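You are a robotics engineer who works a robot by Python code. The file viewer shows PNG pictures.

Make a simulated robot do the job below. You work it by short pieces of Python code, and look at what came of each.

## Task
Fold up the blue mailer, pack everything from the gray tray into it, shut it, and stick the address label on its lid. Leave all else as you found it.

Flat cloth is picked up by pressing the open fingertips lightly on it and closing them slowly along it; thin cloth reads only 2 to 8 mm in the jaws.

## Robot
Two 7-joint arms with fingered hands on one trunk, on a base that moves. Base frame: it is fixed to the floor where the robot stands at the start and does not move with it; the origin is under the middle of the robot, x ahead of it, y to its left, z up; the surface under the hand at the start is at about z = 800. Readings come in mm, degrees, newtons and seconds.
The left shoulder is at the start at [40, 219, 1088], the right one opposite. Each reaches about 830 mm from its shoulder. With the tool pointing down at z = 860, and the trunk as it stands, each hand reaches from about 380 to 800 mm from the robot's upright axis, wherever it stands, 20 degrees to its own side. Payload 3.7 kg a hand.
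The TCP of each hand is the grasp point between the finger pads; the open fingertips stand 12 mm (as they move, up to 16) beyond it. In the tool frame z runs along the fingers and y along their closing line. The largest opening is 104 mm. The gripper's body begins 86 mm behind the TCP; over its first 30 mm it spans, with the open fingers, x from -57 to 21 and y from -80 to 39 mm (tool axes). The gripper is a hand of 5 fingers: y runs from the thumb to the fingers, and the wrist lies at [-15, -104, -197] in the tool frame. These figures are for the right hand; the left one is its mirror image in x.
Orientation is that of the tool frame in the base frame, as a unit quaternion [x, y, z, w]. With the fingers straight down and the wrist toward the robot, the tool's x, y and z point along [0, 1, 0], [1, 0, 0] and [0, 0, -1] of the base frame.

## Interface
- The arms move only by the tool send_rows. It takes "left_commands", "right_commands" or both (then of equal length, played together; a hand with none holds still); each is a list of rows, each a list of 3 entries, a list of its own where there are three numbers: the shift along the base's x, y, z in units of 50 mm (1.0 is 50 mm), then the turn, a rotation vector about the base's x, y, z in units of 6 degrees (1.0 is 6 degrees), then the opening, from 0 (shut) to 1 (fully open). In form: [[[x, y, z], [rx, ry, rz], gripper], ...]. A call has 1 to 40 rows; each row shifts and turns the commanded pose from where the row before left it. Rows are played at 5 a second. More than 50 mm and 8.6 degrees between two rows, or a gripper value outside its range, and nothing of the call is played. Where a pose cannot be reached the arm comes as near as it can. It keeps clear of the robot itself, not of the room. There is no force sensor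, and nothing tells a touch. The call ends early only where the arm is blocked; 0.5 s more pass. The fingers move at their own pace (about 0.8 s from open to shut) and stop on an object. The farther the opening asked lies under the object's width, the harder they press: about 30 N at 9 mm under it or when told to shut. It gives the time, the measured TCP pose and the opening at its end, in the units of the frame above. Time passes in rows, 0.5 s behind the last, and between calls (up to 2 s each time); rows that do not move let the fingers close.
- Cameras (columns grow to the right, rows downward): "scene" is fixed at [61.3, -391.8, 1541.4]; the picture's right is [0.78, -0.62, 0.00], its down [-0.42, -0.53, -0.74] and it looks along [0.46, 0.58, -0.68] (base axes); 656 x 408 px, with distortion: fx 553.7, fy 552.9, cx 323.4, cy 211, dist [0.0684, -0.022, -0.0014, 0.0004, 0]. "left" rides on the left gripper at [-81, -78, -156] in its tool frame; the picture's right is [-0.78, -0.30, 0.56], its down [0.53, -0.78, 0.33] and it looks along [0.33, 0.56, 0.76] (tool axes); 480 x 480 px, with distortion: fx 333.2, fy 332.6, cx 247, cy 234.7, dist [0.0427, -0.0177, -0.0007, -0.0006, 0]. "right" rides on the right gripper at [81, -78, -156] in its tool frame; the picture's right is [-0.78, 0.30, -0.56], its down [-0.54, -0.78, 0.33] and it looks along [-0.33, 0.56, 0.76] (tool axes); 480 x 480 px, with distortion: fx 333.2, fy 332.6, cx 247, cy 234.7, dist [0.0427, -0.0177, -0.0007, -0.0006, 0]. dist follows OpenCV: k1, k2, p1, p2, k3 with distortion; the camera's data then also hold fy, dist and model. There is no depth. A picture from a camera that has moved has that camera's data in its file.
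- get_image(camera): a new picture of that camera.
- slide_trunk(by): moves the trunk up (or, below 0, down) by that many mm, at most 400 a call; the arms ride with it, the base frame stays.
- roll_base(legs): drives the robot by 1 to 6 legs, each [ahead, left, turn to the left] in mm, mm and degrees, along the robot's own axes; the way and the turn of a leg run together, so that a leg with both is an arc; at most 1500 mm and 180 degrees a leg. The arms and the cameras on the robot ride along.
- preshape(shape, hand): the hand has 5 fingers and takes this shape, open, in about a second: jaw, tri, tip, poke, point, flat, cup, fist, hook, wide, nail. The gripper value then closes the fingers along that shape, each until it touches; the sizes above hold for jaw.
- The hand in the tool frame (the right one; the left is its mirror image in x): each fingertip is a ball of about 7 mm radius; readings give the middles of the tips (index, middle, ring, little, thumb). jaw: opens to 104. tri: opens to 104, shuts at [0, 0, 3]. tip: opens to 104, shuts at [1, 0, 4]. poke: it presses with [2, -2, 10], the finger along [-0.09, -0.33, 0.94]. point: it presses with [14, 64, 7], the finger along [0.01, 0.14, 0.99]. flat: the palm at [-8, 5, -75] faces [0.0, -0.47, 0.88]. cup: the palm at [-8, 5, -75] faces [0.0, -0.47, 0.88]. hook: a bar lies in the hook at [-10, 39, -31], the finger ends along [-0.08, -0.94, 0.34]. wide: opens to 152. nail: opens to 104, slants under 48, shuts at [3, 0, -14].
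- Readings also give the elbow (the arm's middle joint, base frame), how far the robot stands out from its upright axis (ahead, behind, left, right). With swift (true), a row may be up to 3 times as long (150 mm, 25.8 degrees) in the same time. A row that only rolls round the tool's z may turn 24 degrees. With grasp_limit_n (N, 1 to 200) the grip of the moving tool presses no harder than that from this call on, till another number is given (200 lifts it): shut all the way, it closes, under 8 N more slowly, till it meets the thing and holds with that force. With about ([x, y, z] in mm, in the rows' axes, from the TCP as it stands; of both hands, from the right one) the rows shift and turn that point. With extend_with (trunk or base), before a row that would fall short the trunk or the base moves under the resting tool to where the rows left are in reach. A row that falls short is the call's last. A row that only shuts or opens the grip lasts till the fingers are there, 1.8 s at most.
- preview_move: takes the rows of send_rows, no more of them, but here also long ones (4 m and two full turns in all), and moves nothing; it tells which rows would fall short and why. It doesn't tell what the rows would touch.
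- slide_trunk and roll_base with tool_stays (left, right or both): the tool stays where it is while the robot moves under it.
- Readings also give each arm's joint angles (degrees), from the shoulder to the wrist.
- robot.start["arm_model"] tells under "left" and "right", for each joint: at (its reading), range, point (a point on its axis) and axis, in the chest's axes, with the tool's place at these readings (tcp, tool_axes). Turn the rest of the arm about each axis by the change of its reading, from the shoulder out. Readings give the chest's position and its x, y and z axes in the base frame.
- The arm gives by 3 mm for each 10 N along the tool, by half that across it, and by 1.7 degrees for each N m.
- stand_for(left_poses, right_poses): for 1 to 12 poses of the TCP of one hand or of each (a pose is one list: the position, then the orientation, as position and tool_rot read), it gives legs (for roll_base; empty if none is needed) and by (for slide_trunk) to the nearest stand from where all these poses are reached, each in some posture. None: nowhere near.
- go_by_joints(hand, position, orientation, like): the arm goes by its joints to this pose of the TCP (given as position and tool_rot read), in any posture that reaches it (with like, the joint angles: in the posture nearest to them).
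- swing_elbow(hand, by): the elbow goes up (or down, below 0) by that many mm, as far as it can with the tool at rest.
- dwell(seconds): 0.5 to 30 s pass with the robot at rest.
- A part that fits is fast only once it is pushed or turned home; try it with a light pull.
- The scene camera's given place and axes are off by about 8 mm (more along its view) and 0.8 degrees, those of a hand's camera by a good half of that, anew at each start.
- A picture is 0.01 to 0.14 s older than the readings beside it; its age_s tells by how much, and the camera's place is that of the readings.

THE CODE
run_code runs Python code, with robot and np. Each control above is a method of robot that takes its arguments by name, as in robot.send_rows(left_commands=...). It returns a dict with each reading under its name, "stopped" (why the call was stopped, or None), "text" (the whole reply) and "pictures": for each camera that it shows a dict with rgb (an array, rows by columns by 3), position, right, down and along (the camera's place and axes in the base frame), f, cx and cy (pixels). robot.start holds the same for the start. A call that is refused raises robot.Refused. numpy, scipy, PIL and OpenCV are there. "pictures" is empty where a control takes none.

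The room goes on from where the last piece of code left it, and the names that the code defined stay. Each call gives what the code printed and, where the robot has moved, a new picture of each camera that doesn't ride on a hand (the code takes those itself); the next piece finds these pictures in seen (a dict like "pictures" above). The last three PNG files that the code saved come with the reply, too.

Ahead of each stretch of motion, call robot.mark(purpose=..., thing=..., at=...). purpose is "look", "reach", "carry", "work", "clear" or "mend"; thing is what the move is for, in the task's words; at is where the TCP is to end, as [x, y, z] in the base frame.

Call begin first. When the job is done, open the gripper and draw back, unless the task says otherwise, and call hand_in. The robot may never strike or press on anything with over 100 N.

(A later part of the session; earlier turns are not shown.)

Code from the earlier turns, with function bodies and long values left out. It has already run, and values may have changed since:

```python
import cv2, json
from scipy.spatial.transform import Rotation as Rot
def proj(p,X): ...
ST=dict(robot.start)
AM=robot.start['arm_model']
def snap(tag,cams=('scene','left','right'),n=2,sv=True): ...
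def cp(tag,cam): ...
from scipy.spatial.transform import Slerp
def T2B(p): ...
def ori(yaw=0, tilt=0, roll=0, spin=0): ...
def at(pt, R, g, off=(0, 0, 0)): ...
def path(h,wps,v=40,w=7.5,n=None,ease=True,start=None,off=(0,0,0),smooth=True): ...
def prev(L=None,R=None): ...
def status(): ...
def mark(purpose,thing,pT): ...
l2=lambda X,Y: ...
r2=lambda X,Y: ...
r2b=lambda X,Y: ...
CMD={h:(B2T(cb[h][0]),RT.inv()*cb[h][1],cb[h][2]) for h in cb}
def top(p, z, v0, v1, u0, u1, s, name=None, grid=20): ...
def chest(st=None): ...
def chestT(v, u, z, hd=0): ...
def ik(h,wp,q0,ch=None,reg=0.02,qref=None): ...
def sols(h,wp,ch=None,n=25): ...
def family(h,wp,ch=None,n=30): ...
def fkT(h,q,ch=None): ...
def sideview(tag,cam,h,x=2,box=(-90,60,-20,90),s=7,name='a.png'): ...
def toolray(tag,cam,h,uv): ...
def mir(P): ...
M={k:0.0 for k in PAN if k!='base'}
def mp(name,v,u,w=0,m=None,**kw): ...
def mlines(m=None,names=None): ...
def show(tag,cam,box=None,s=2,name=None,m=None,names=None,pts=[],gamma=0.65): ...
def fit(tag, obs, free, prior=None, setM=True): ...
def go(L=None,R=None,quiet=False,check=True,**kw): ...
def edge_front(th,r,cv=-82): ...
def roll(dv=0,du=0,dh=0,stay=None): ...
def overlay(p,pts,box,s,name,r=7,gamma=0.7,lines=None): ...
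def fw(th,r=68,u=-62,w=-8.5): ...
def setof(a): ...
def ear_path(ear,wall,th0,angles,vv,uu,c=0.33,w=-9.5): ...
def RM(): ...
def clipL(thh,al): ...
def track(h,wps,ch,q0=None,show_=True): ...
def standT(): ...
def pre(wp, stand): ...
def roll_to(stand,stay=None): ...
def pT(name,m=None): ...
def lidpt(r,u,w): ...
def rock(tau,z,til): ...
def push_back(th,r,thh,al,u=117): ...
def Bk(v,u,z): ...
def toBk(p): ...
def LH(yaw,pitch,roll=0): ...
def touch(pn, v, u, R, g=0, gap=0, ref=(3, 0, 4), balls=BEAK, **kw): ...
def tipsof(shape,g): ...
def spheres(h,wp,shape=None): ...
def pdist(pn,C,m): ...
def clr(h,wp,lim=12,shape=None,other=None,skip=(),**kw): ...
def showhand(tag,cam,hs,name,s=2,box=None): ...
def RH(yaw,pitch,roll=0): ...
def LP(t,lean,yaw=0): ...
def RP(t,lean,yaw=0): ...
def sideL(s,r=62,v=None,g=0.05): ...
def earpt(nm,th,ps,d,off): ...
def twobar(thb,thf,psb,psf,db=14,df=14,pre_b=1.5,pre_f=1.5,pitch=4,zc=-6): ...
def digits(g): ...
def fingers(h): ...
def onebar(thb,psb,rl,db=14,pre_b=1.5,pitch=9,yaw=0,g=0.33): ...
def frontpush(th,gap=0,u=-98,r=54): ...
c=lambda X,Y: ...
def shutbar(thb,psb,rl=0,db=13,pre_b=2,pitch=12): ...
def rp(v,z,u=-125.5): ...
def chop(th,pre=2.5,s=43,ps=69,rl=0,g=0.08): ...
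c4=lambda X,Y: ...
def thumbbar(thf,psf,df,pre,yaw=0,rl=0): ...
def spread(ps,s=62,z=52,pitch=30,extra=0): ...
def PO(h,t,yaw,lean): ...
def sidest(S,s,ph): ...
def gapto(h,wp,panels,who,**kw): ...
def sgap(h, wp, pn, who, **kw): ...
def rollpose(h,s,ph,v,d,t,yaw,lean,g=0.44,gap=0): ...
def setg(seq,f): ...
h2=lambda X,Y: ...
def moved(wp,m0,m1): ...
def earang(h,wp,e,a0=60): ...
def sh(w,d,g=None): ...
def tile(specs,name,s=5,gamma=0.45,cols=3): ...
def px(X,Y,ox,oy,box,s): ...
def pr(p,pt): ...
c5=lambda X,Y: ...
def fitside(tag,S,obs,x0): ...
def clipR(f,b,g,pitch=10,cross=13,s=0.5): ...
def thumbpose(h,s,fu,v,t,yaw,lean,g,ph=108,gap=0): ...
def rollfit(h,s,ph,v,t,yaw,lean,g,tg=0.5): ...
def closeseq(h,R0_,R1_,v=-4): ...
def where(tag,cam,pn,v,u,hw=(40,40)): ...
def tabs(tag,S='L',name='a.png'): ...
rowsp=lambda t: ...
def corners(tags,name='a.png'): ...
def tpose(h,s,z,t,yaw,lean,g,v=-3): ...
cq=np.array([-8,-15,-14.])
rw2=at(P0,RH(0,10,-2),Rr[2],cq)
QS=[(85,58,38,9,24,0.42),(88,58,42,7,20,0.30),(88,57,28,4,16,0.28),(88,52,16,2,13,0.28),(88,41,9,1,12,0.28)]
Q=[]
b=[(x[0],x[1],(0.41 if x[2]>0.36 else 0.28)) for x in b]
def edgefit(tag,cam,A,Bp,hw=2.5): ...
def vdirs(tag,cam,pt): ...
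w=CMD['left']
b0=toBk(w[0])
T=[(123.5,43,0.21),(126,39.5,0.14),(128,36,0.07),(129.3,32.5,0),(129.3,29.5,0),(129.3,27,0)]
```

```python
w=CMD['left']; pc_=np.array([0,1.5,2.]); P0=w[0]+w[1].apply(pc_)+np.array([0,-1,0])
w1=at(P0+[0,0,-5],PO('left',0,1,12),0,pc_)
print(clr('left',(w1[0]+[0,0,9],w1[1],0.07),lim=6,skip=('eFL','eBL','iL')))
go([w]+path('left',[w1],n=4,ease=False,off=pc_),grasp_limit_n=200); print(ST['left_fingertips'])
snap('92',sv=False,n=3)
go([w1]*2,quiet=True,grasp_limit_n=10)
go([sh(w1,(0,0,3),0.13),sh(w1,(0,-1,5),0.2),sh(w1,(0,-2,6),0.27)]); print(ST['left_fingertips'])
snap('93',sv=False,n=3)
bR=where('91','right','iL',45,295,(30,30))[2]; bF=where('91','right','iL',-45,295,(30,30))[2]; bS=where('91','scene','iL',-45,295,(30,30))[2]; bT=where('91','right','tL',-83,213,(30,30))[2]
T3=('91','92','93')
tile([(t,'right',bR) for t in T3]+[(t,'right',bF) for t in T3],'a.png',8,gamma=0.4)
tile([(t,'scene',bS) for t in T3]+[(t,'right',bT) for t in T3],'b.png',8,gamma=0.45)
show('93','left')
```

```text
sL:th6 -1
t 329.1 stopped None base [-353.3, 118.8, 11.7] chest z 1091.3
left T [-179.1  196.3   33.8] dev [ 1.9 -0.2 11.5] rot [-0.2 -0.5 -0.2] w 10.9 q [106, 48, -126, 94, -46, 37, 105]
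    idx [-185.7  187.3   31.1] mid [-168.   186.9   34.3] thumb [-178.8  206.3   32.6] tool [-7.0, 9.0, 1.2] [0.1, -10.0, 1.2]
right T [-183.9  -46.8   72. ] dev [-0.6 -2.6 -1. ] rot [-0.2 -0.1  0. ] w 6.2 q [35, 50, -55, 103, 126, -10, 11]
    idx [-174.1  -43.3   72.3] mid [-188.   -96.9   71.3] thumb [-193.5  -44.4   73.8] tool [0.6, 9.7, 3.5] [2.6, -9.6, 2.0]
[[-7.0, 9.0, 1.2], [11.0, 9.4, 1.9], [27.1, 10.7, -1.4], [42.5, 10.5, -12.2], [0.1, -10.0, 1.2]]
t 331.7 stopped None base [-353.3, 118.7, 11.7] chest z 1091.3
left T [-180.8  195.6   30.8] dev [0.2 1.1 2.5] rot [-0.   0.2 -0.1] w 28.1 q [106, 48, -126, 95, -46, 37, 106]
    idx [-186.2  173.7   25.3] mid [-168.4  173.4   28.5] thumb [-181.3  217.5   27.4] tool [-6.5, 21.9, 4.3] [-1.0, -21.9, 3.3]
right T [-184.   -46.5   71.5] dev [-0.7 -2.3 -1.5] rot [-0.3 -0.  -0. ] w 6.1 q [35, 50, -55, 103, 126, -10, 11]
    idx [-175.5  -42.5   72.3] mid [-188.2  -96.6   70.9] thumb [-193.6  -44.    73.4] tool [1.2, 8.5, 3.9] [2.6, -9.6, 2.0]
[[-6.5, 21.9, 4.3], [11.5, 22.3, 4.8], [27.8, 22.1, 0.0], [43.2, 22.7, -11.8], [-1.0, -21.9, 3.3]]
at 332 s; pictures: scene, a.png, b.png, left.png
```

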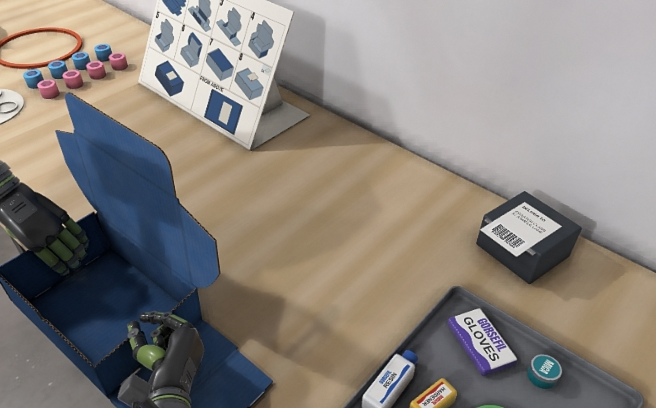

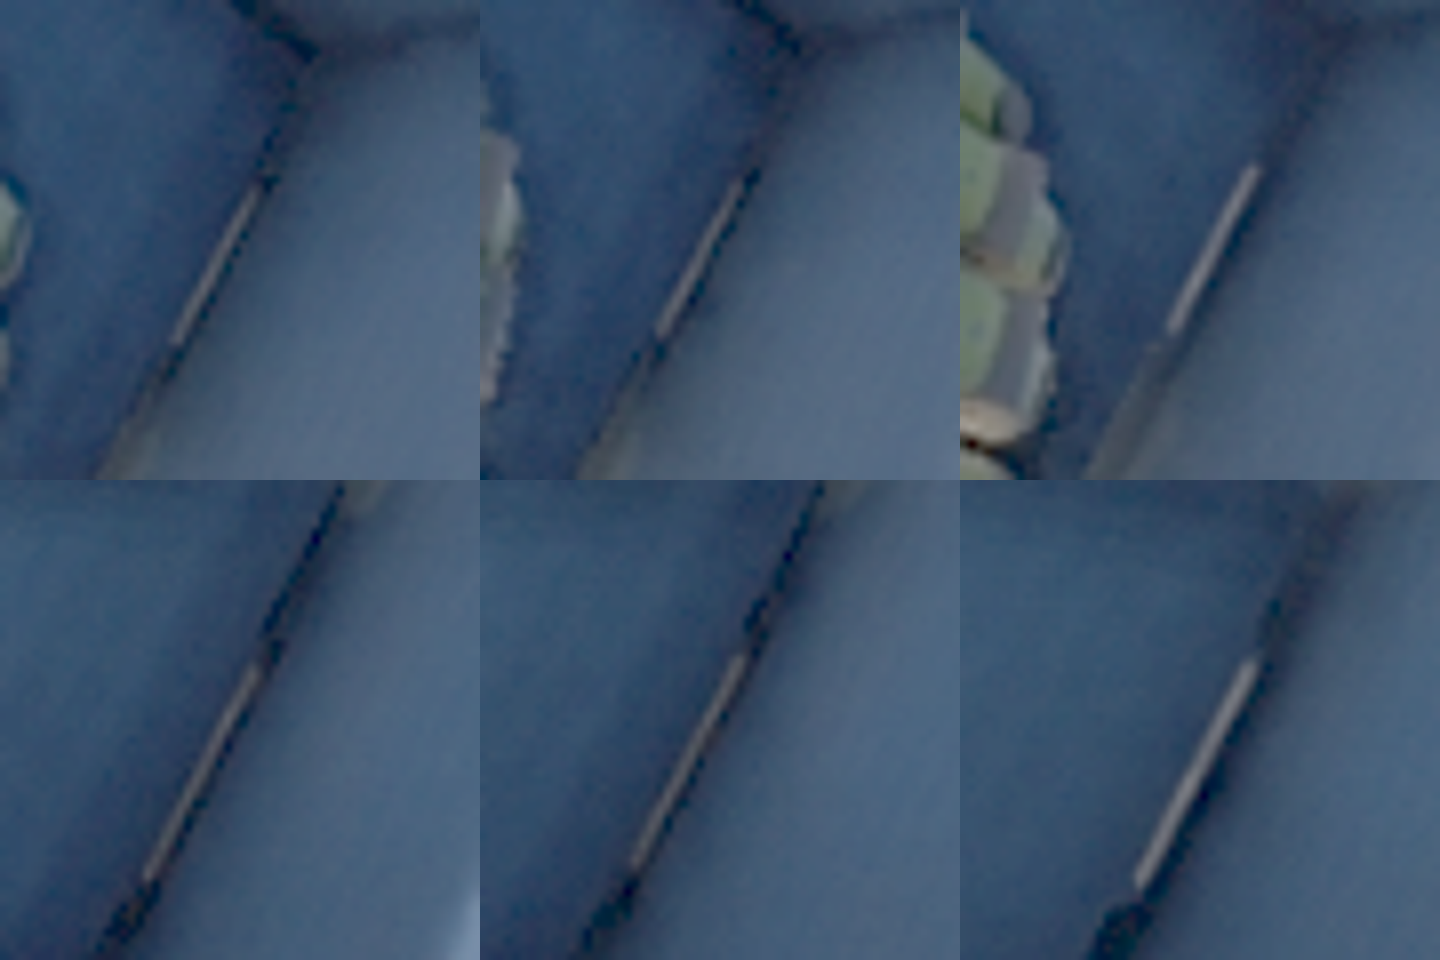

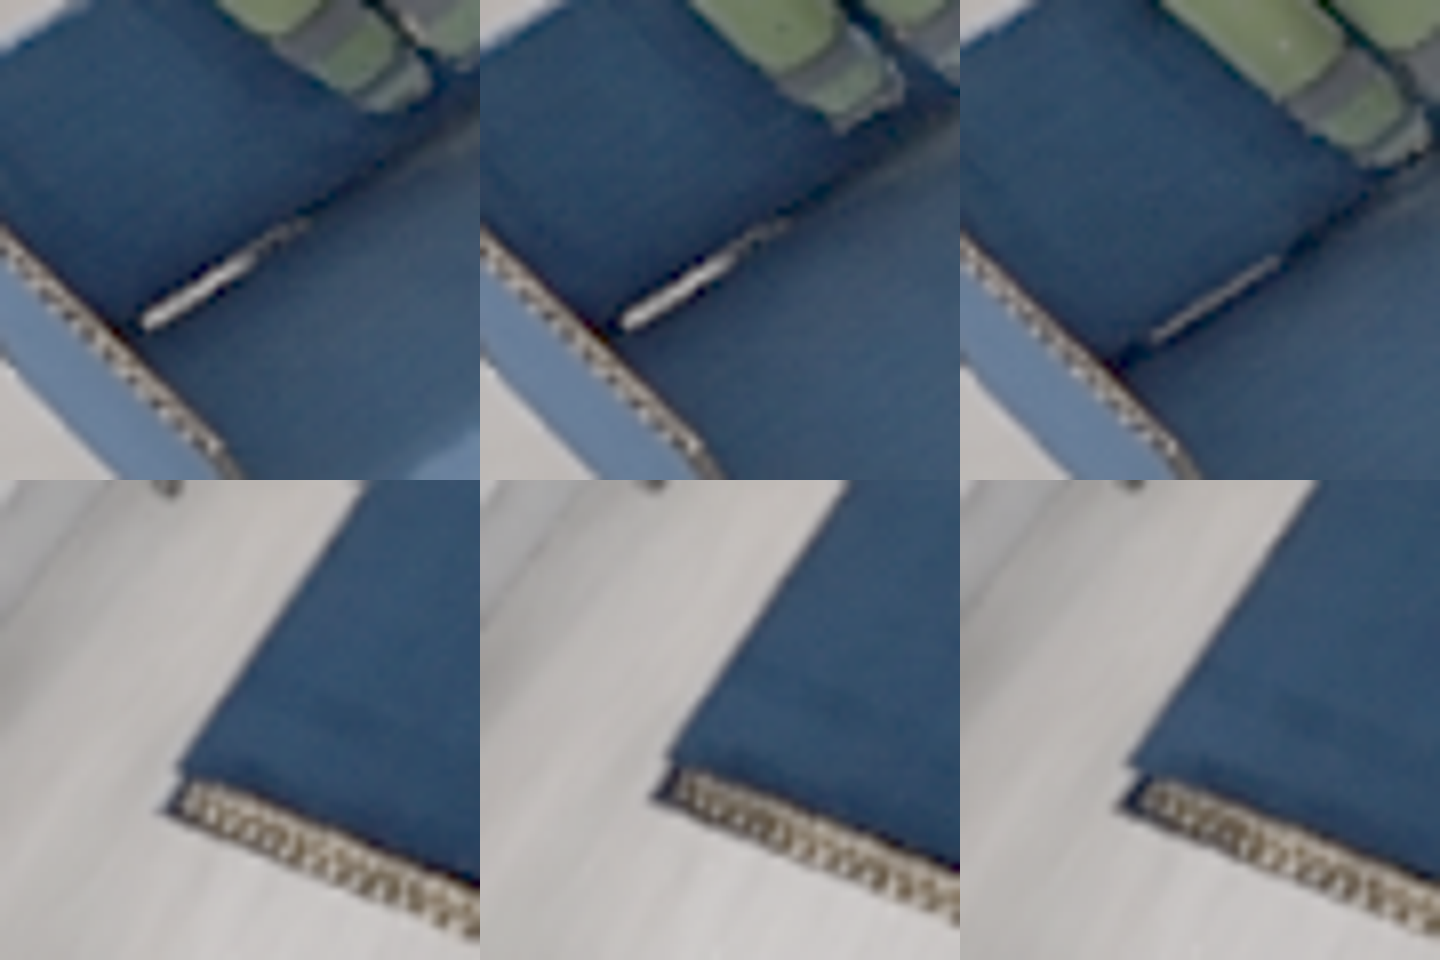

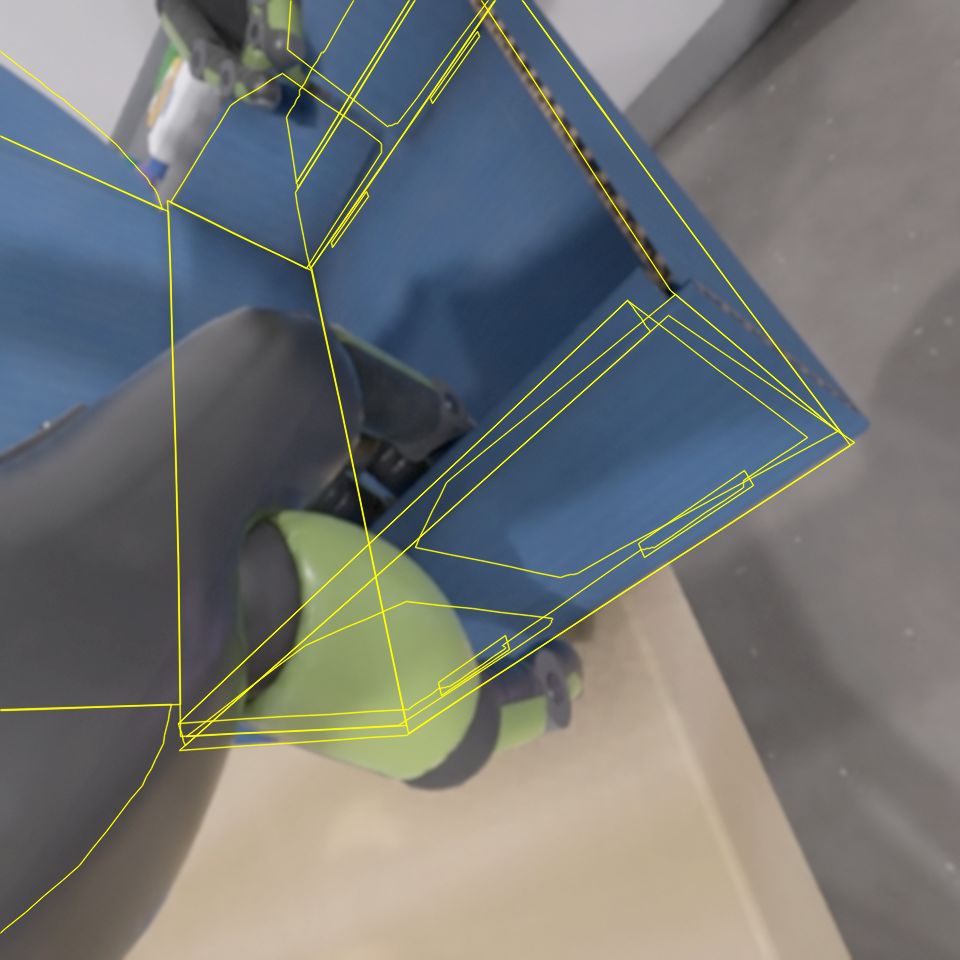

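```python
def band(tag,A,Bp):
    im=cp(tag,'scene')['rgb'].astype(np.float32); R_=(im[...,0]/255)**2.2
    A=np.array(A,float); Bp=np.array(Bp,float); d=(Bp-A)/np.linalg.norm(Bp-A); n=np.array([-d[1],d[0]])
    oo=np.arange(-3,3.01,0.25); out=[]
    for s in np.arange(-2,20,2):
        P=(A+s*d+oo[:,None]*n).astype(np.float32); v=cv2.remap(R_,P[None,:,0],P[None,:,1],cv2.INTER_LINEAR)[0]; out.append(v.sum()*0.25)
    ref=R_[330:345,5:15].mean()
    return np.round(np.array(out)/ref,2)
for tag in('77','82','87','91','92','93'):
    im=cp(tag,'scene')['rgb'][...,0].astype(float); sub=cv2.GaussianBlur(im,(0,0),0.7)[280:300,28:48]; y,x=np.unravel_index(sub.argmax(),sub.shape)
    print(tag,x+28,y+280)
tile([(t,'scene',(24,268,64,308)) for t in('77','82','87','91','92','93')],'a.png',12,gamma=0.6)
for tag,A in(('77',(30,288)),('82',(30.5,292)),('91',(30,294)),('92',(30,294))):
    print(tag,band(tag,A,np.array(A)+[17,-10.5]))
```

```text
77 31 287
82 37 288
87 29 299
91 38 289
92 38 289
93 45 290
77 [0.01 0.65 0.69 0.71 0.86 0.38 0.12 0.01 0.01 0.01 0.01]
82 [0.   0.36 0.81 0.73 0.68 0.87 0.25 0.15 0.01 0.02 0.02]
91 [0.09 0.85 0.59 0.44 0.73 0.81 0.65 0.37 0.05 0.02 0.01]
92 [0.09 0.85 0.59 0.44 0.73 0.82 0.64 0.36 0.05 0.02 0.01]
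at 332 s; pictures: a.png
```

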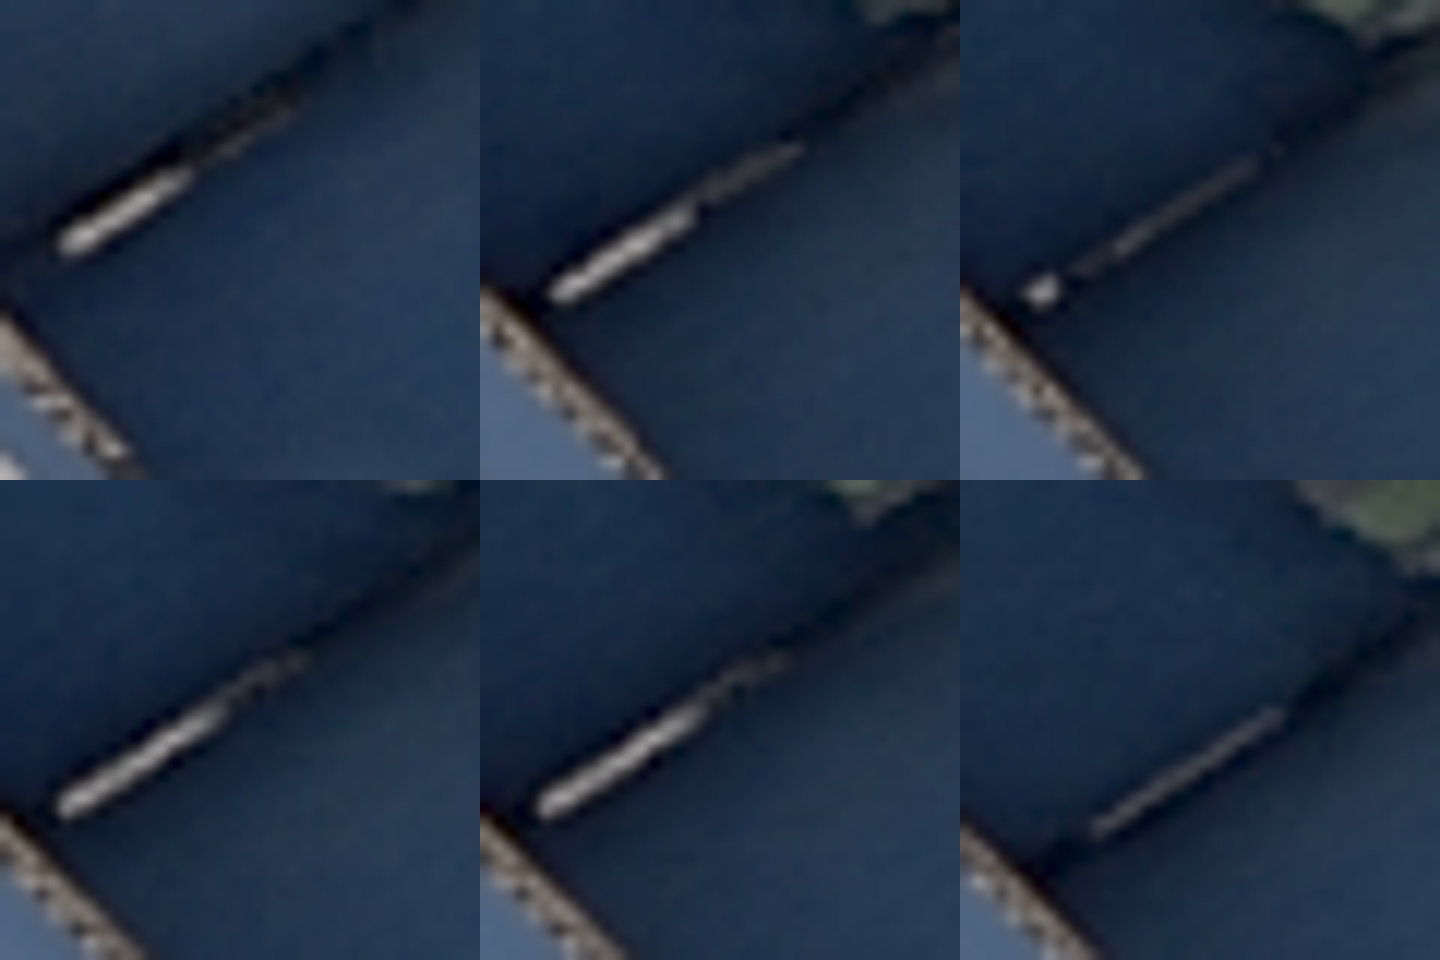

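```python
def ang(tag,d,slant,pt=None,m={}):
    o,(ev,eu,ez)=vdirs(tag,'left',mp('tL',-83,213,0,**m)); d=np.array(d,float); d/=np.linalg.norm(d); best=None
    for a in np.arange(-180,180,0.5):   # direction: a=0 inward level, positive up
        e=-eu*np.cos(np.radians(a))+ez*np.sin(np.radians(a))+ev*slant; c_=e@d/np.linalg.norm(e)
        if best is None or c_>best[0]: best=(c_,a,np.linalg.norm(e))
    return best[1],round(best[2],2)
m=dict(dv=-178.4,du=69,sL=81,tL=38)
print('89 outer',ang('89',(385-560,385-440),0,m=m),'strip',ang('89',(185-305,375-462),0.044,m=m),np.hypot(120,87)/8,'inner',ang('89',(200-185,100-365),0.044,m=m))
m=dict(dv=-156.5,du=-18.7,sL=90,tL=70)
tile([('62','left',(315,175,365,225)),('63','left',(260,205,310,255)),('64','left',(207,150,257,200)),('65','left',(205,148,255,198)),('78','left',(295,160,345,210)),('89','left',(315,180,365,230))],'a.png',10,gamma=0.55,cols=3)
```

```text
89 outer (np.float64(99.0), np.float64(2.69)) strip (np.float64(58.5), np.float64(3.02)) 18.52742899055344 inner (np.float64(-9.0), np.float64(1.49))
at 332 s; pictures: a.png
```

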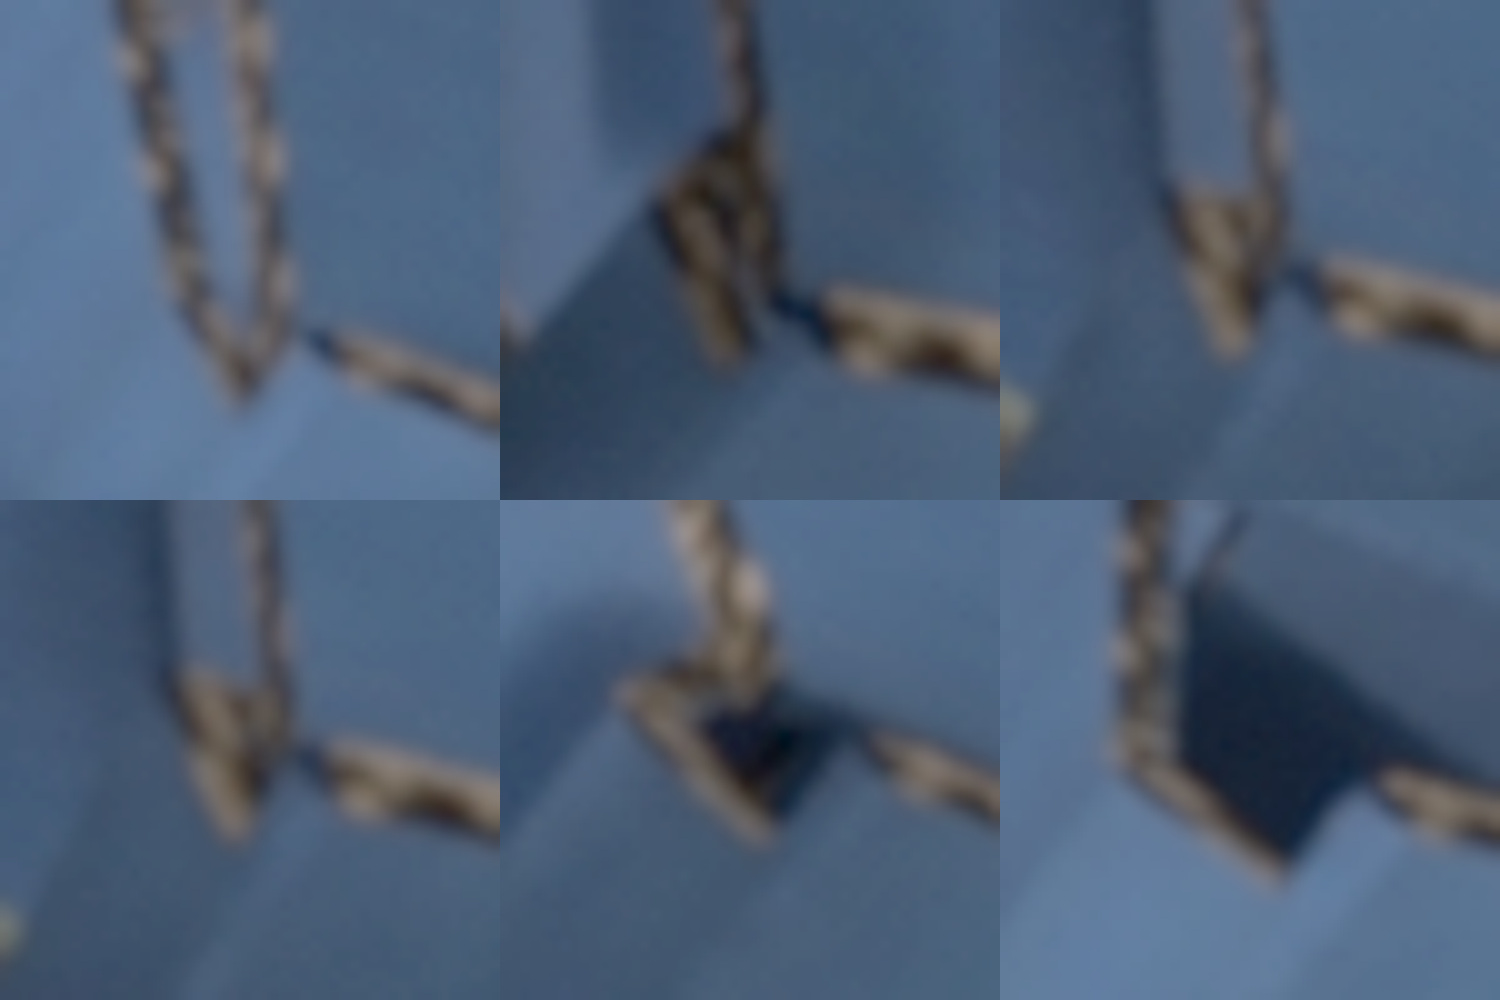

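```python
def findcorner(tag,guess,hw=14):
    x,y=map(int,guess); return (tag,'right',(x-hw,y-hw,x+hw,y+hw))
gs={'64':(14,411),'65':(14,411)}
sp=[findcorner(t,gs.get(t) or (proj(cp(t,'right'),T2B(mp('tL',-83,213,0,du=72.8 if int(t)<88 else 68.5)))[0]+[0,3])) for t in('64','65','80','82','83','84','87','90','91','92','93','89')]
tile(sp,'a.png',12,gamma=0.5,cols=4)
sp=[where(t,'right','tL',83,213,(14,14)) for t in('80','82','83','84','87','90','91','92','93','89')]
tile(sp,'b.png',12,gamma=0.5,cols=4)
sp=[where(t,'left','tL',-83,213,(28,28)) for t in('90','91','92','93')]
tile([(t,c_,(b[0]+6,b[1]-8,b[2]+6,b[3]-8)) for t,c_,b in sp],'c.png',10,gamma=0.6,cols=2)
```

```text
at 332 s; pictures: a.png, b.png, c.png
```

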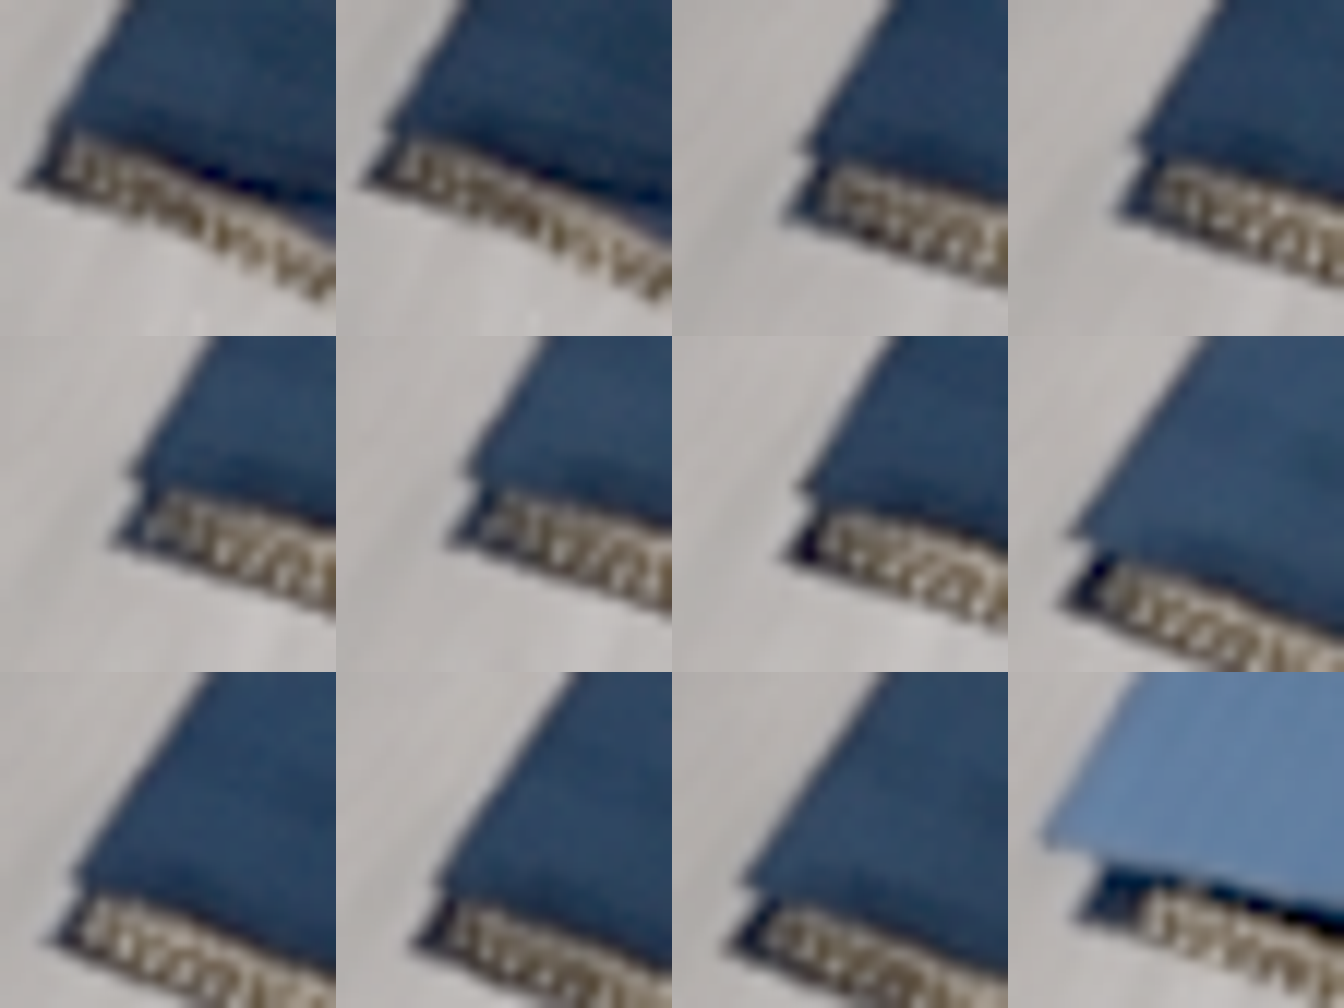

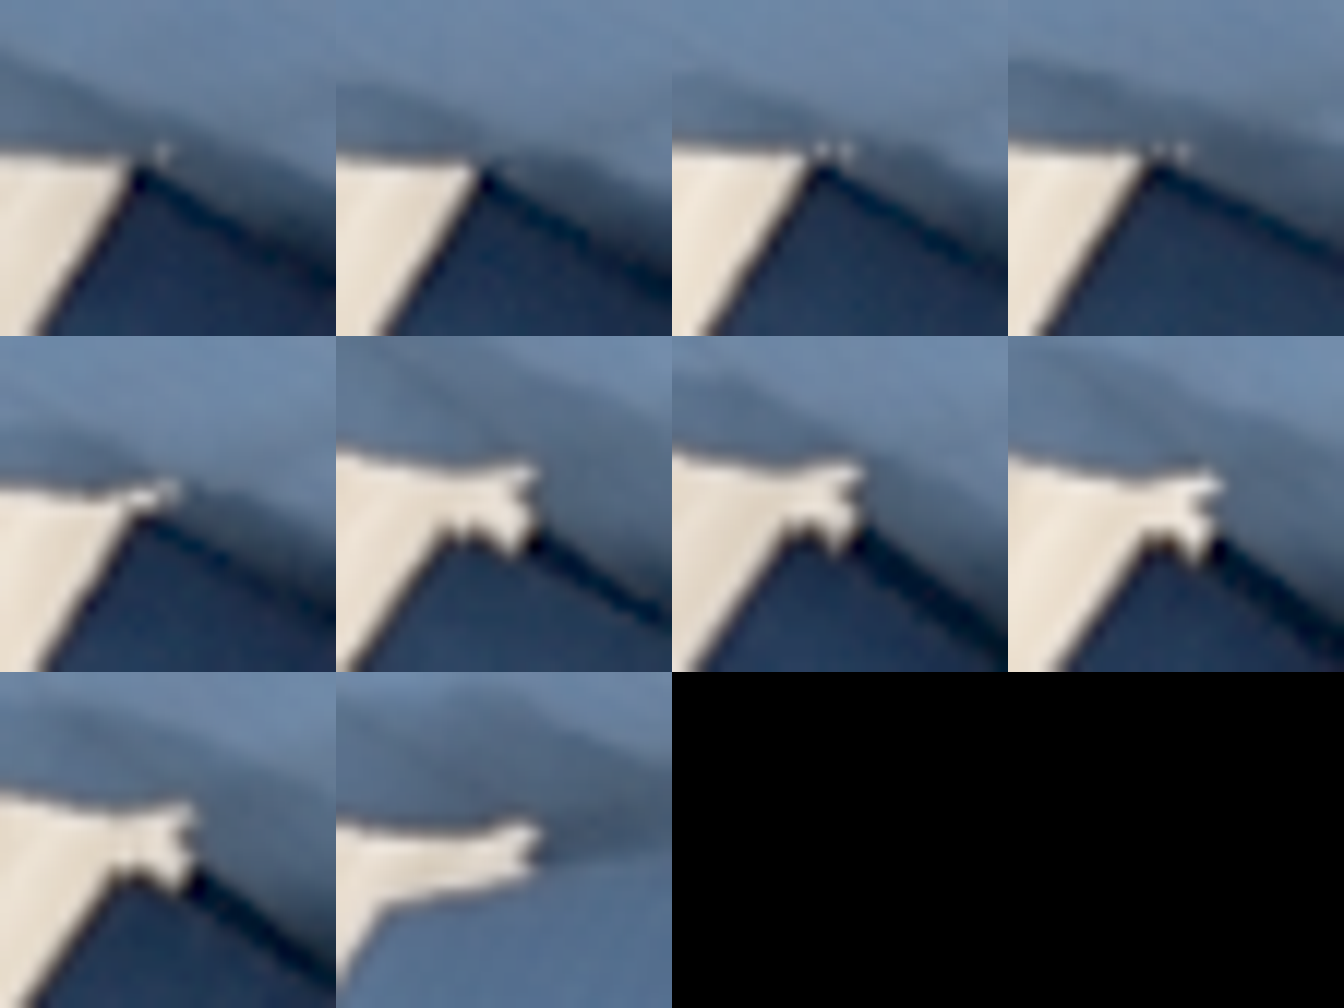

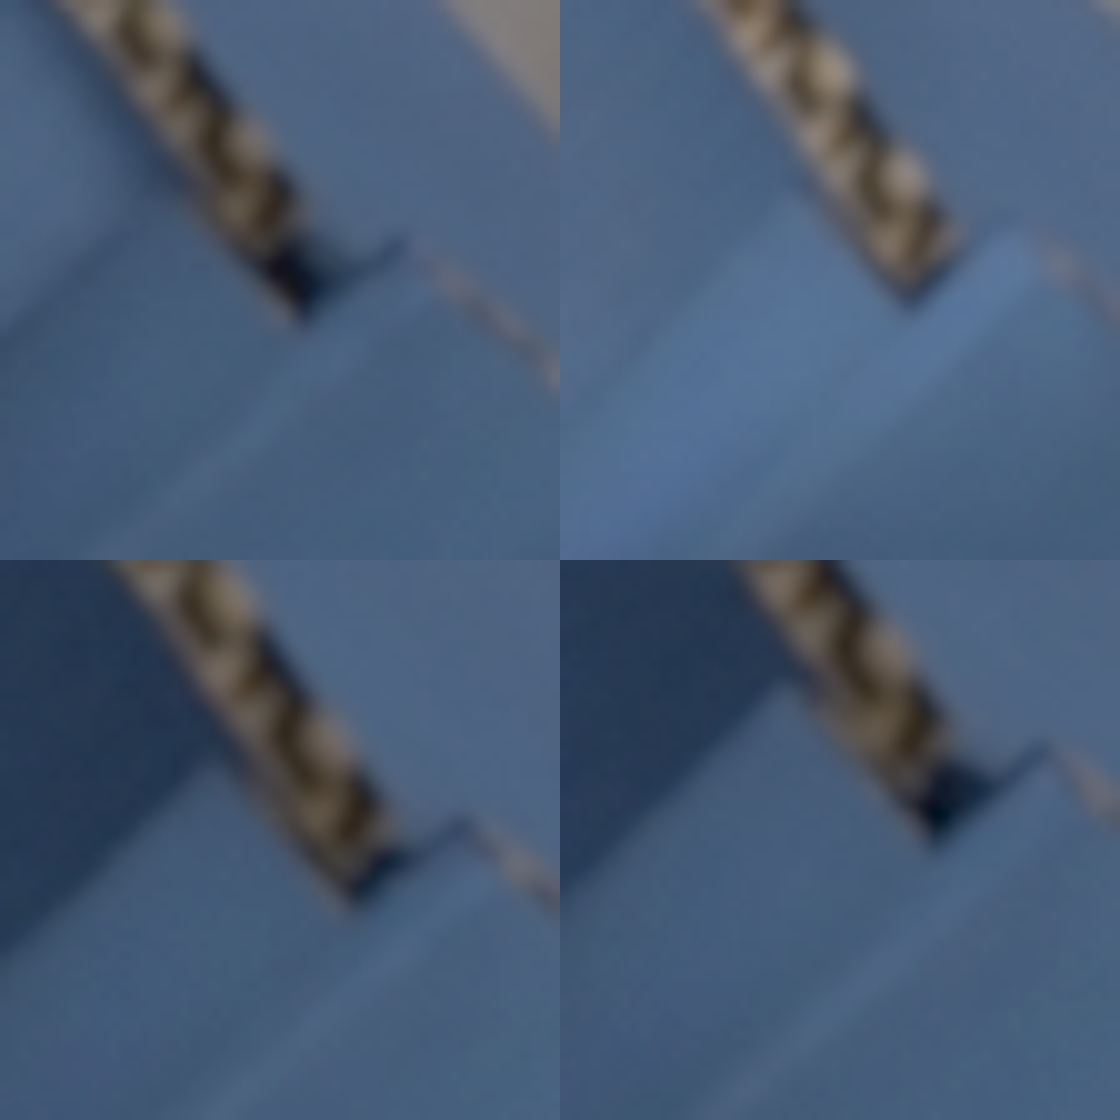

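```python
Mk=dict(M); M.update(dv=-115,du=68.5,sL=90,tL=73,iL=107)
def hh(wl,wr):
    N,C,r=spheres('left',wl); N2,C2,r2=spheres('right',wr); D=np.linalg.norm(C[:,None]-C2[None],axis=2)-r[:,None]-r2[None]
    i,j=np.unravel_index(D.argmin(),D.shape); return round(D.min()),N[i],N2[j]
for tl,ln in((12,12),(14,0)):
  wl=at(Bk(-3,128,33),PO('left',tl,1,ln),0.1)
  for v in(-58,-66):
    for yaw,pitch in((0,40),(0,55),(0,70),(12,45),(12,60),(25,55)):
        wr=at(Bk(v,126.5,90),RH(yaw,pitch,0),0,(1,0,3.5))
        print(tl,ln,v,yaw,pitch,hh(wl,wr),clr('right',wr,lim=8,skip=('tL','iL','sL','eFL')))
M.update(Mk)
```

```text
12 12 -58 0 40 (-7, 'idx0', 'idx4') HAND:idx3-lit0 -14
12 12 -58 0 55 (-7, 'idx0', 'idx4') HAND:th4-body -20
12 12 -58 0 70 (-7, 'body', 'idx3') HAND:th4-body -24
12 12 -58 12 45 (-3, 'idx0', 'idx4') HAND:th4-body -20
12 12 -58 12 60 (-4, 'idx0', 'idx4') HAND:th4-body -25
12 12 -58 25 55 (0, 'idx0', 'idx4') HAND:th4-body -25
12 12 -66 0 40 (1, 'idx0', 'idx4') HAND:th4-body -15
12 12 -66 0 55 (1, 'idx0', 'idx4') HAND:th4-body -23
12 12 -66 0 70 (-1, 'body', 'idx3') HAND:th4-body -30
12 12 -66 12 45 (5, 'idx0', 'idx4') HAND:th4-body -19
12 12 -66 12 60 (3, 'idx0', 'idx4') HAND:th4-body -26
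12 12 -66 25 55 (8, 'idx0', 'idx4') HAND:th4-body -22
14 0 -58 0 40 (10, 'idx0', 'idx3') HAND:idx3-lit0 -14
14 0 -58 0 55 (8, 'idx0', 'idx3') HAND:th4-body -20
14 0 -58 0 70 (8, 'idx0', 'mid2') HAND:th4-body -24
14 0 -58 12 45 (14, 'idx0', 'idx4') HAND:th4-body -20
14 0 -58 12 60 (12, 'idx0', 'idx4') HAND:th4-body -25
14 0 -58 25 55 (17, 'idx0', 'idx4') HAND:th4-body -25
14 0 -66 0 40 (17, 'idx0', 'idx3') HAND:th4-body -15
14 0 -66 0 55 (15, 'idx0', 'idx3') HAND:th4-body -23
14 0 -66 0 70 (15, 'idx0', 'mid2') HAND:th4-body -30
14 0 -66 12 45 (22, 'idx0', 'idx4') HAND:th4-body -19
14 0 -66 12 60 (19, 'idx0', 'idx3') HAND:th4-body -26
14 0 -66 25 55 (25, 'idx0', 'idx4') HAND:th4-body -22
at 332 s; pictures: none, as the robot has not moved
```

```python
w=CMD['left']; b0=toBk(w[0]); print(np.round(b0,1))
Rl=PO('left',11,0.5,1)
a=[(Bk(b0[0],b0[1],31),Slerp([0,1],Rot.concatenate([w[1],Rl]))(0.5),0.27),(Bk(b0[0],126.5,33),Rl,0.16),(Bk(b0[0],128,32),Rl,0.05),(Bk(b0[0],128.5,31),Rl,0),(Bk(b0[0],128.5,31),Rl,0)]
mark('mend','left side wall of the blue mailer',a[-1][0])
ok=go(a,grasp_limit_n=200); print(ST['left_fingertips'])
Mold=dict(M); Mnew=dict(M,dv=-108,du=68.5,yaw=-0.6)
wl=moved(CMD['left'],Mold,Mnew)
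M.update(Mnew); M.update(sL=90,tL=73,iL=107); pr0=at(Bk(-62,124,100),RH(3,56,0),0,(1,0,3.5)); M.update(dv=Mold['dv'])
r=CMD['right']; r1=path('right',[sh(r,(0,-3,30))],v=16,ease=False)
R2=path('right',[(np.array([-180,20,135.]),RH(1,28,-1),0),(pr0[0]+[-2,-45,28],RH(3,52,0),0),pr0],start=r1[-1],v=34)
L2=path('left',[wl],v=16); L2=L2+[wl]*(len(R2)-len(L2))
for a_,b_ in zip(L2,R2):
    M.update(dv=Mold['dv']+a_[0][0]-CMD['left'][0][0]); print(np.round(b_[0]),clr('right',b_,lim=12,other=a_),hh(a_,b_))
M.update(Mnew); M.update(sL=90,tL=73,iL=107)
t=prev([CMD['left']]*len(r1)+L2,r1+R2)
```

```text
[ -2.8 126.   28.3]
t 333.3 stopped None base [-353.3, 118.7, 11.7] chest z 1091.3
left T [-181.   197.6   31.3] dev [0.  0.6 0.3] rot [ 0.2  0.2 -0.4] w 13.1 q [96, 48, -116, 81, -30, 53, 94]
    idx [-183.5  185.2   30.4] mid [-169.6  183.9   31.7] thumb [-180.3  203.6   30.4] tool [-2.4, 12.0, 3.2] [0.6, -6.1, -0.2]
right T [-184.   -46.4   71.5] dev [-0.7 -2.2 -1.5] rot [-0.3 -0.  -0. ] w 6.2 q [35, 50, -55, 103, 126, -10, 11]
    idx [-175.5  -42.4   72.3] mid [-188.2  -96.5   70.9] thumb [-193.6  -43.9   73.4] tool [1.2, 8.5, 3.9] [2.6, -9.6, 2.0]
[[-2.4, 12.0, 3.2], [11.5, 13.4, 2.3], [27.2, 13.8, -1.8], [43.5, 15.8, -11.8], [0.6, -6.1, -0.2]]
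[-183.  -37.  111.]  (197, 'idx0', 'idx6')
[-182.  -16.  124.]  (176, 'idx0', 'idx6')
[-181.    9.  134.]  (153, 'idx0', 'idx6')
[-179.   37.  135.]  (128, 'idx0', 'idx6')
[-177.   67.  134.]  (102, 'idx0', 'idx6')
[-174.   99.  133.]  (76, 'idx0', 'idx6')
[-172.  130.  132.]  (50, 'idx0', 'idx6')
[-170.  157.  127.] HAND:idx6-idx0 31 (31, 'idx0', 'idx6')
[-169.  179.  112.] HAND:idx5-idx0 20 (20, 'idx0', 'idx5')
[-169.  190.  102.] tL:idx6 11, HAND:idx4-idx0 15 (15, 'idx0', 'idx4')
right hand would fall short: row 8, 9, 10, 12 (row 8: joint 3, 5 at its end (1 is at the shoulder); short by 22.0 mm and 5.0 degrees; another posture of the arm reaches the last pose; with extend_with the robot looks for a place from which the rows are in reach)
left fingertips at the last pose, as now bent (base frame): [[174.0, 396.0, 832.0], [188.0, 398.0, 832.0], [203.0, 401.0, 836.0], [219.0, 405.0, 848.0], [173.0, 415.0, 831.0]]
right fingertips at the last pose, as now bent (base frame): [[126.0, 392.0, 898.0], [118.0, 352.0, 936.0], [118.0, 334.0, 934.0], [119.0, 322.0, 933.0], [108.0, 389.0, 900.0]]
at 333 s; pictures: scene
```

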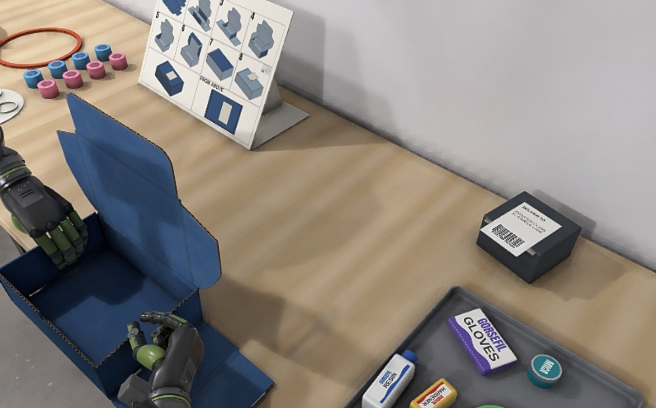

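```python
import io,contextlib
def qprev(L,R):
    with contextlib.redirect_stdout(io.StringIO()): t=prev(L,R)['text']
    return 'ok' if 'every row is in reach' in t else t.split('\n')[0][:150]
Mk=dict(M)
for du in(68,10):
  for yaw,pitch in((3,40),(3,56),(15,45),(15,60),(30,60),(3,75)):
    M.update(du=du); p0=at(Bk(-62,124,100),RH(yaw,pitch,0),0,(1,0,3.5))
    R2=path('right',[sh(r,(0,-3,30)),(p0[0]+[-6,-50,28],RH(yaw,pitch-6,0),0),p0,sh(p0,(0,3,-28))],v=34)
    print(du,yaw,pitch,qprev(None,R2))
M.update(Mk); print(AM['right']['range'])
```

```text
68 3 40 right hand would fall short: row 8, 9 (row 8: joint 3, 5 at its end (1 is at the shoulder); short by 12.0 mm and 2.0 degrees; another posture of the a
68 3 56 right hand would fall short: row 7, 8, 9 (row 7: joint 3, 5 at its end (1 is at the shoulder); short by 40.0 mm and 8.0 degrees; another posture of th
68 15 45 right hand would fall short: row 6, 7, 8, 9 (row 6: joint 3, 5 at its end (1 is at the shoulder); short by 19.0 mm and 3.0 degrees; another posture of
68 15 60 right hand would fall short: row 6, 7, 8, 9, 10 (row 6: joint 3, 5 at its end (1 is at the shoulder); short by 24.0 mm and 5.0 degrees; another postur
68 30 60 right hand would fall short: row 6, 7, 8, 9, 10, 11 (row 6: joint 3, 5 at its end (1 is at the shoulder); short by 25.0 mm and 6.0 degrees; another po
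68 3 75 right hand would fall short: row 7, 8, 9, 10, 11 (row 7: joint 3, 5 at its end (1 is at the shoulder); short by 31.0 mm and 9.0 degrees; another postu
10 3 40 right hand would fall short: row 7 (row 7: joint 3, 5 at its end (1 is at the shoulder); short by 25.0 mm and 3.0 degrees; another posture of the arm 
10 3 56 right hand would fall short: row 7, 8, 9 (row 7: joint 3, 5 at its end (1 is at the shoulder); short by 29.0 mm and 7.0 degrees; another posture of th
10 15 45 right hand would fall short: row 6, 7, 8 (row 6: joint 3, 5 at its end (1 is at the shoulder); short by 32.0 mm and 7.0 degrees; another posture of th
10 15 60 right hand would fall short: row 6, 7, 8, 9, 10 (row 6: joint 3, 5 at its end (1 is at the shoulder); short by 13.0 mm and 4.0 degrees; another postur
10 30 60 right hand would fall short: row 6, 7, 8, 9, 10, 11 (row 6: joint 3, 5 at its end (1 is at the shoulder); short by 15.0 mm and 6.0 degrees; another po
10 3 75 right hand would fall short: row 7, 8, 9, 10, 11 (row 7: joint 3, 5 at its end (1 is at the shoulder); short by 21.0 mm and 8.0 degrees; another postu
[[-66.0, 170.0], [-23.0, 147.0], [-147.0, 147.0], [2.0, 144.0], [-164.0, 164.0], [-115.0, 115.0], [-172.0, 172.0]]
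at 333 s; pictures: scene
```

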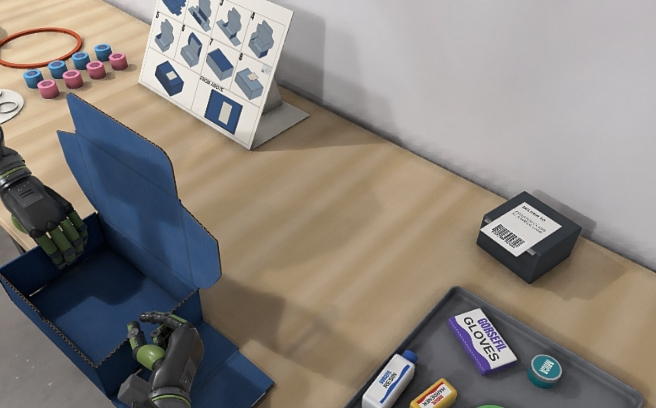

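```python
print(standT(),{k:ST[k] for k in ST if 'chest' in k or 'elbow' in k})
ch=chestT(*standT()[:2],1091,standT()[2])
q,o=track('right',[CMD['right']],ch); q,o=track('left',[CMD['left']],ch)
```

```text
(np.float64(-685.4487840687284), np.float64(25.00665431127271), np.float64(-0.41079787378341415)) {'left_elbow': [-183.1, 602.5, 1106.5], 'right_elbow': [-92.5, -288.9, 917.5], 'chest position': [-350.5, 117.6, 1091.3], 'chest axes': [[0.9792, 0.2031, -0.0015], [-0.2031, 0.9792, -0.0001], [0.0015, 0.0004, 1.0]]}
r [ 30  46 -47 102 113 -14  21] err 0.0 margin 42 elbow [-524. -416.  100.] wrist [-289. -241.   89.]
l [ 103   43 -130   80  -16   50   85] err 0.0 margin 17 elbow [-407.  448.  336.] wrist [-169.  337.  205.]
at 333 s; pictures: none, as the robot has not moved
```

```python
Mk=dict(M)
lim=np.array(AM['right']['range'])
def sols(h,wp,ch,seeds):
    out=[]
    for q0 in seeds:
        q,e,el,wr=ik(h,wp,np.array(q0,float),ch,0.03); lim=np.array(AM[h]['range']); m=np.min(np.minimum(q-lim[:,0],lim[:,1]-q))
        if e<1: out.append((np.round(q).astype(int).tolist(),round(m),np.round(el).astype(int).tolist()))
    return out
wl_=moved(CMD['left'],Mold,Mnew)
for nm,R in [('RH3,56',RH(3,56,0)),('RH3,40',RH(3,40,0)),('PO t10 l30',PO('right',10,0,30)),('PO t20 y20 l20',PO('right',20,20,20)),('PO t0 y45 l10',PO('right',0,45,10)),('ori45,10',ori(45,10)),('ori20,15',ori(20,15))]:
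    p0=at(Bk(-62,126.5,90),R,0,(2,5,3.5))
    print(nm,np.round(R.apply([0,0,1]),2),np.round(R.apply([0,1,0]),2),hh(wl_,p0))
    for s in sols('right',p0,ch,[[35,40,-55,90,110,-40,11],[90,30,-90,70,0,30,90],[60,20,-60,70,70,-50,0]]): print('    ',s)
```

```text
RH3,56 [ 0.04  0.56 -0.83] [ 1.   -0.06  0.  ] (16, 'idx0', 'idx3')
     ([58, 0, -60, 91, 24, -77, 86], 23, [-376, -178, 131])
     ([92, 6, -100, 91, 46, -55, 119], 29, [-332, -209, 298])
     ([51, -5, -53, 91, 18, -80, 78], 18, [-395, -156, 105])
RH3,40 [ 0.05  0.76 -0.64] [ 1.   -0.06 -0.  ] (17, 'idx0', 'idx3')
     ([41, -1, -47, 96, 18, -65, 79], 22, [-429, -177, 64])
     ([78, 13, -92, 96, 28, -47, 127], 36, [-342, -249, 228])
     ([37, -6, -41, 96, 15, -67, 72], 17, [-447, -153, 50])
PO t10 l30 [ 0.49  0.17 -0.85] [-0.08  0.99  0.15] (19, 'body', 'lit2')
     ([74, 8, -77, 85, 63, -46, -25], 31, [-343, -220, 212])
     ([116, -4, -133, 85, 1, -1, 89], 14, [-360, -160, 419])
     ([71, 7, -73, 85, 61, -49, -27], 30, [-346, -216, 197])
PO t20 y20 l20 [ 0.42  0.21 -0.88] [0.22 0.92 0.32] (16, 'body', 'lit2')
     ([67, 8, -71, 90, 46, -48, 0], 31, [-356, -223, 173])
     ([111, 0, -128, 90, 16, -15, 86], 19, [-349, -183, 397])
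     ([65, 7, -69, 90, 45, -50, -2], 30, [-359, -220, 165])
PO t0 y45 l10 [ 0.12 -0.12 -0.98] [0.71 0.7  0.  ] (4, 'body', 'ring2')
     ([83, -5, -81, 75, 52, -71, 34], 18, [-337, -149, 257])
     ([99, -6, -103, 75, 70, -56, 43], 17, [-338, -147, 339])
     ([77, -7, -73, 75, 45, -76, 29], 16, [-342, -142, 227])
ori45,10 [ 0.12  0.12 -0.98] [0.7  0.7  0.17] (8, 'body', 'ring2')
     ([73, 2, -73, 84, 46, -64, 34], 25, [-343, -190, 205])
     ([105, 0, -114, 84, 66, -34, 60], 23, [-341, -181, 368])
     ([68, 1, -67, 84, 42, -67, 30], 24, [-351, -182, 183])
ori20,15 [ 0.24  0.09 -0.97] [0.91 0.33 0.26] (20, 'body', 'mid2')
     ([69, -4, -74, 88, 22, -81, 63], 19, [-352, -157, 186])
     ([101, -5, -108, 88, 46, -62, 92], 18, [-338, -153, 344])
     ([63, -6, -68, 88, 16, -83, 56], 17, [-365, -146, 158])
at 333 s; pictures: none, as the robot has not moved
```

```python
r=CMD['right']
p0=at(Bk(-62,124,100),RH(3,56,0),0,(1,0,3.5))
vias={'roll+25':RH(0,30,25),'roll-25':RH(0,30,-25),'roll-45':RH(0,30,-45),'yaw-20':RH(-20,30,0),'yaw-20r-30':RH(-20,25,-30),'yaw25':RH(25,30,0),'y25r-30':RH(25,30,-30),'p0':RH(0,0,0),'p60':RH(0,60,0),'PO':PO('right',30,20,30)}
for nm,R in vias.items():
  for pos in([-185,-20,125.],[-180,90,135.]):
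    R2=path('right',[sh(r,(0,-3,30)),(np.array(pos),R,0),(p0[0]+[-4,-30,22],RH(3,54,0),0),p0,sh(p0,(0,3,-28))],v=34)
    print(nm,pos[1],len(R2),qprev(None,R2)[:110])
```

```text
roll+25 -20 15 right hand would fall short: row 7, 9, 11, 13 (row 7: joint 3, 5 at its end (1 is at the shoulder); short by 1
roll+25 90 14 right hand would fall short: row 7, 9, 11, 13 (row 7: joint 3, 5 at its end (1 is at the shoulder); short by 2
roll-25 -20 14 ok
roll-25 90 14 right hand would fall short: row 10, 11, 12 (row 10: joint 3, 5 at its end (1 is at the shoulder); short by 13
roll-45 -20 18 ok
roll-45 90 18 ok
yaw-20 -20 14 ok
yaw-20 90 13 ok
yaw-20r-30 -20 18 ok
yaw-20r-30 90 18 ok
yaw25 -20 14 right hand would fall short: row 6, 7, 8, 9, 10, 12 (row 6: joint 3, 5 at its end (1 is at the shoulder); shor
yaw25 90 13 right hand would fall short: row 5, 6 (row 5: joint 3, 5 at its end (1 is at the shoulder); short by 23.0 mm a
y25r-30 -20 15 right hand would fall short: row 9, 10, 11, 12, 13 (row 9: joint 3, 5 at its end (1 is at the shoulder); short
y25r-30 90 14 right hand would fall short: row 7, 8, 9, 10, 11, 12 (row 7: joint 5 at its end (1 is at the shoulder); short 
p0 -20 13 ok
p0 90 16 right hand would fall short: row 11, 12, 13, 14 (row 11: joint 3, 5 at its end (1 is at the shoulder); short b
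p60 -20 17 right hand would fall short: row 7, 8, 9, 15 (row 7: joint 3, 5 at its end (1 is at the shoulder); short by 5.
p60 90 14 right hand would fall short: row 7, 8, 9 (row 7: joint 3, 5 at its end (1 is at the shoulder); short by 17.0 m
PO -20 33 ok
PO 90 33 ok
at 333 s; pictures: scene
```

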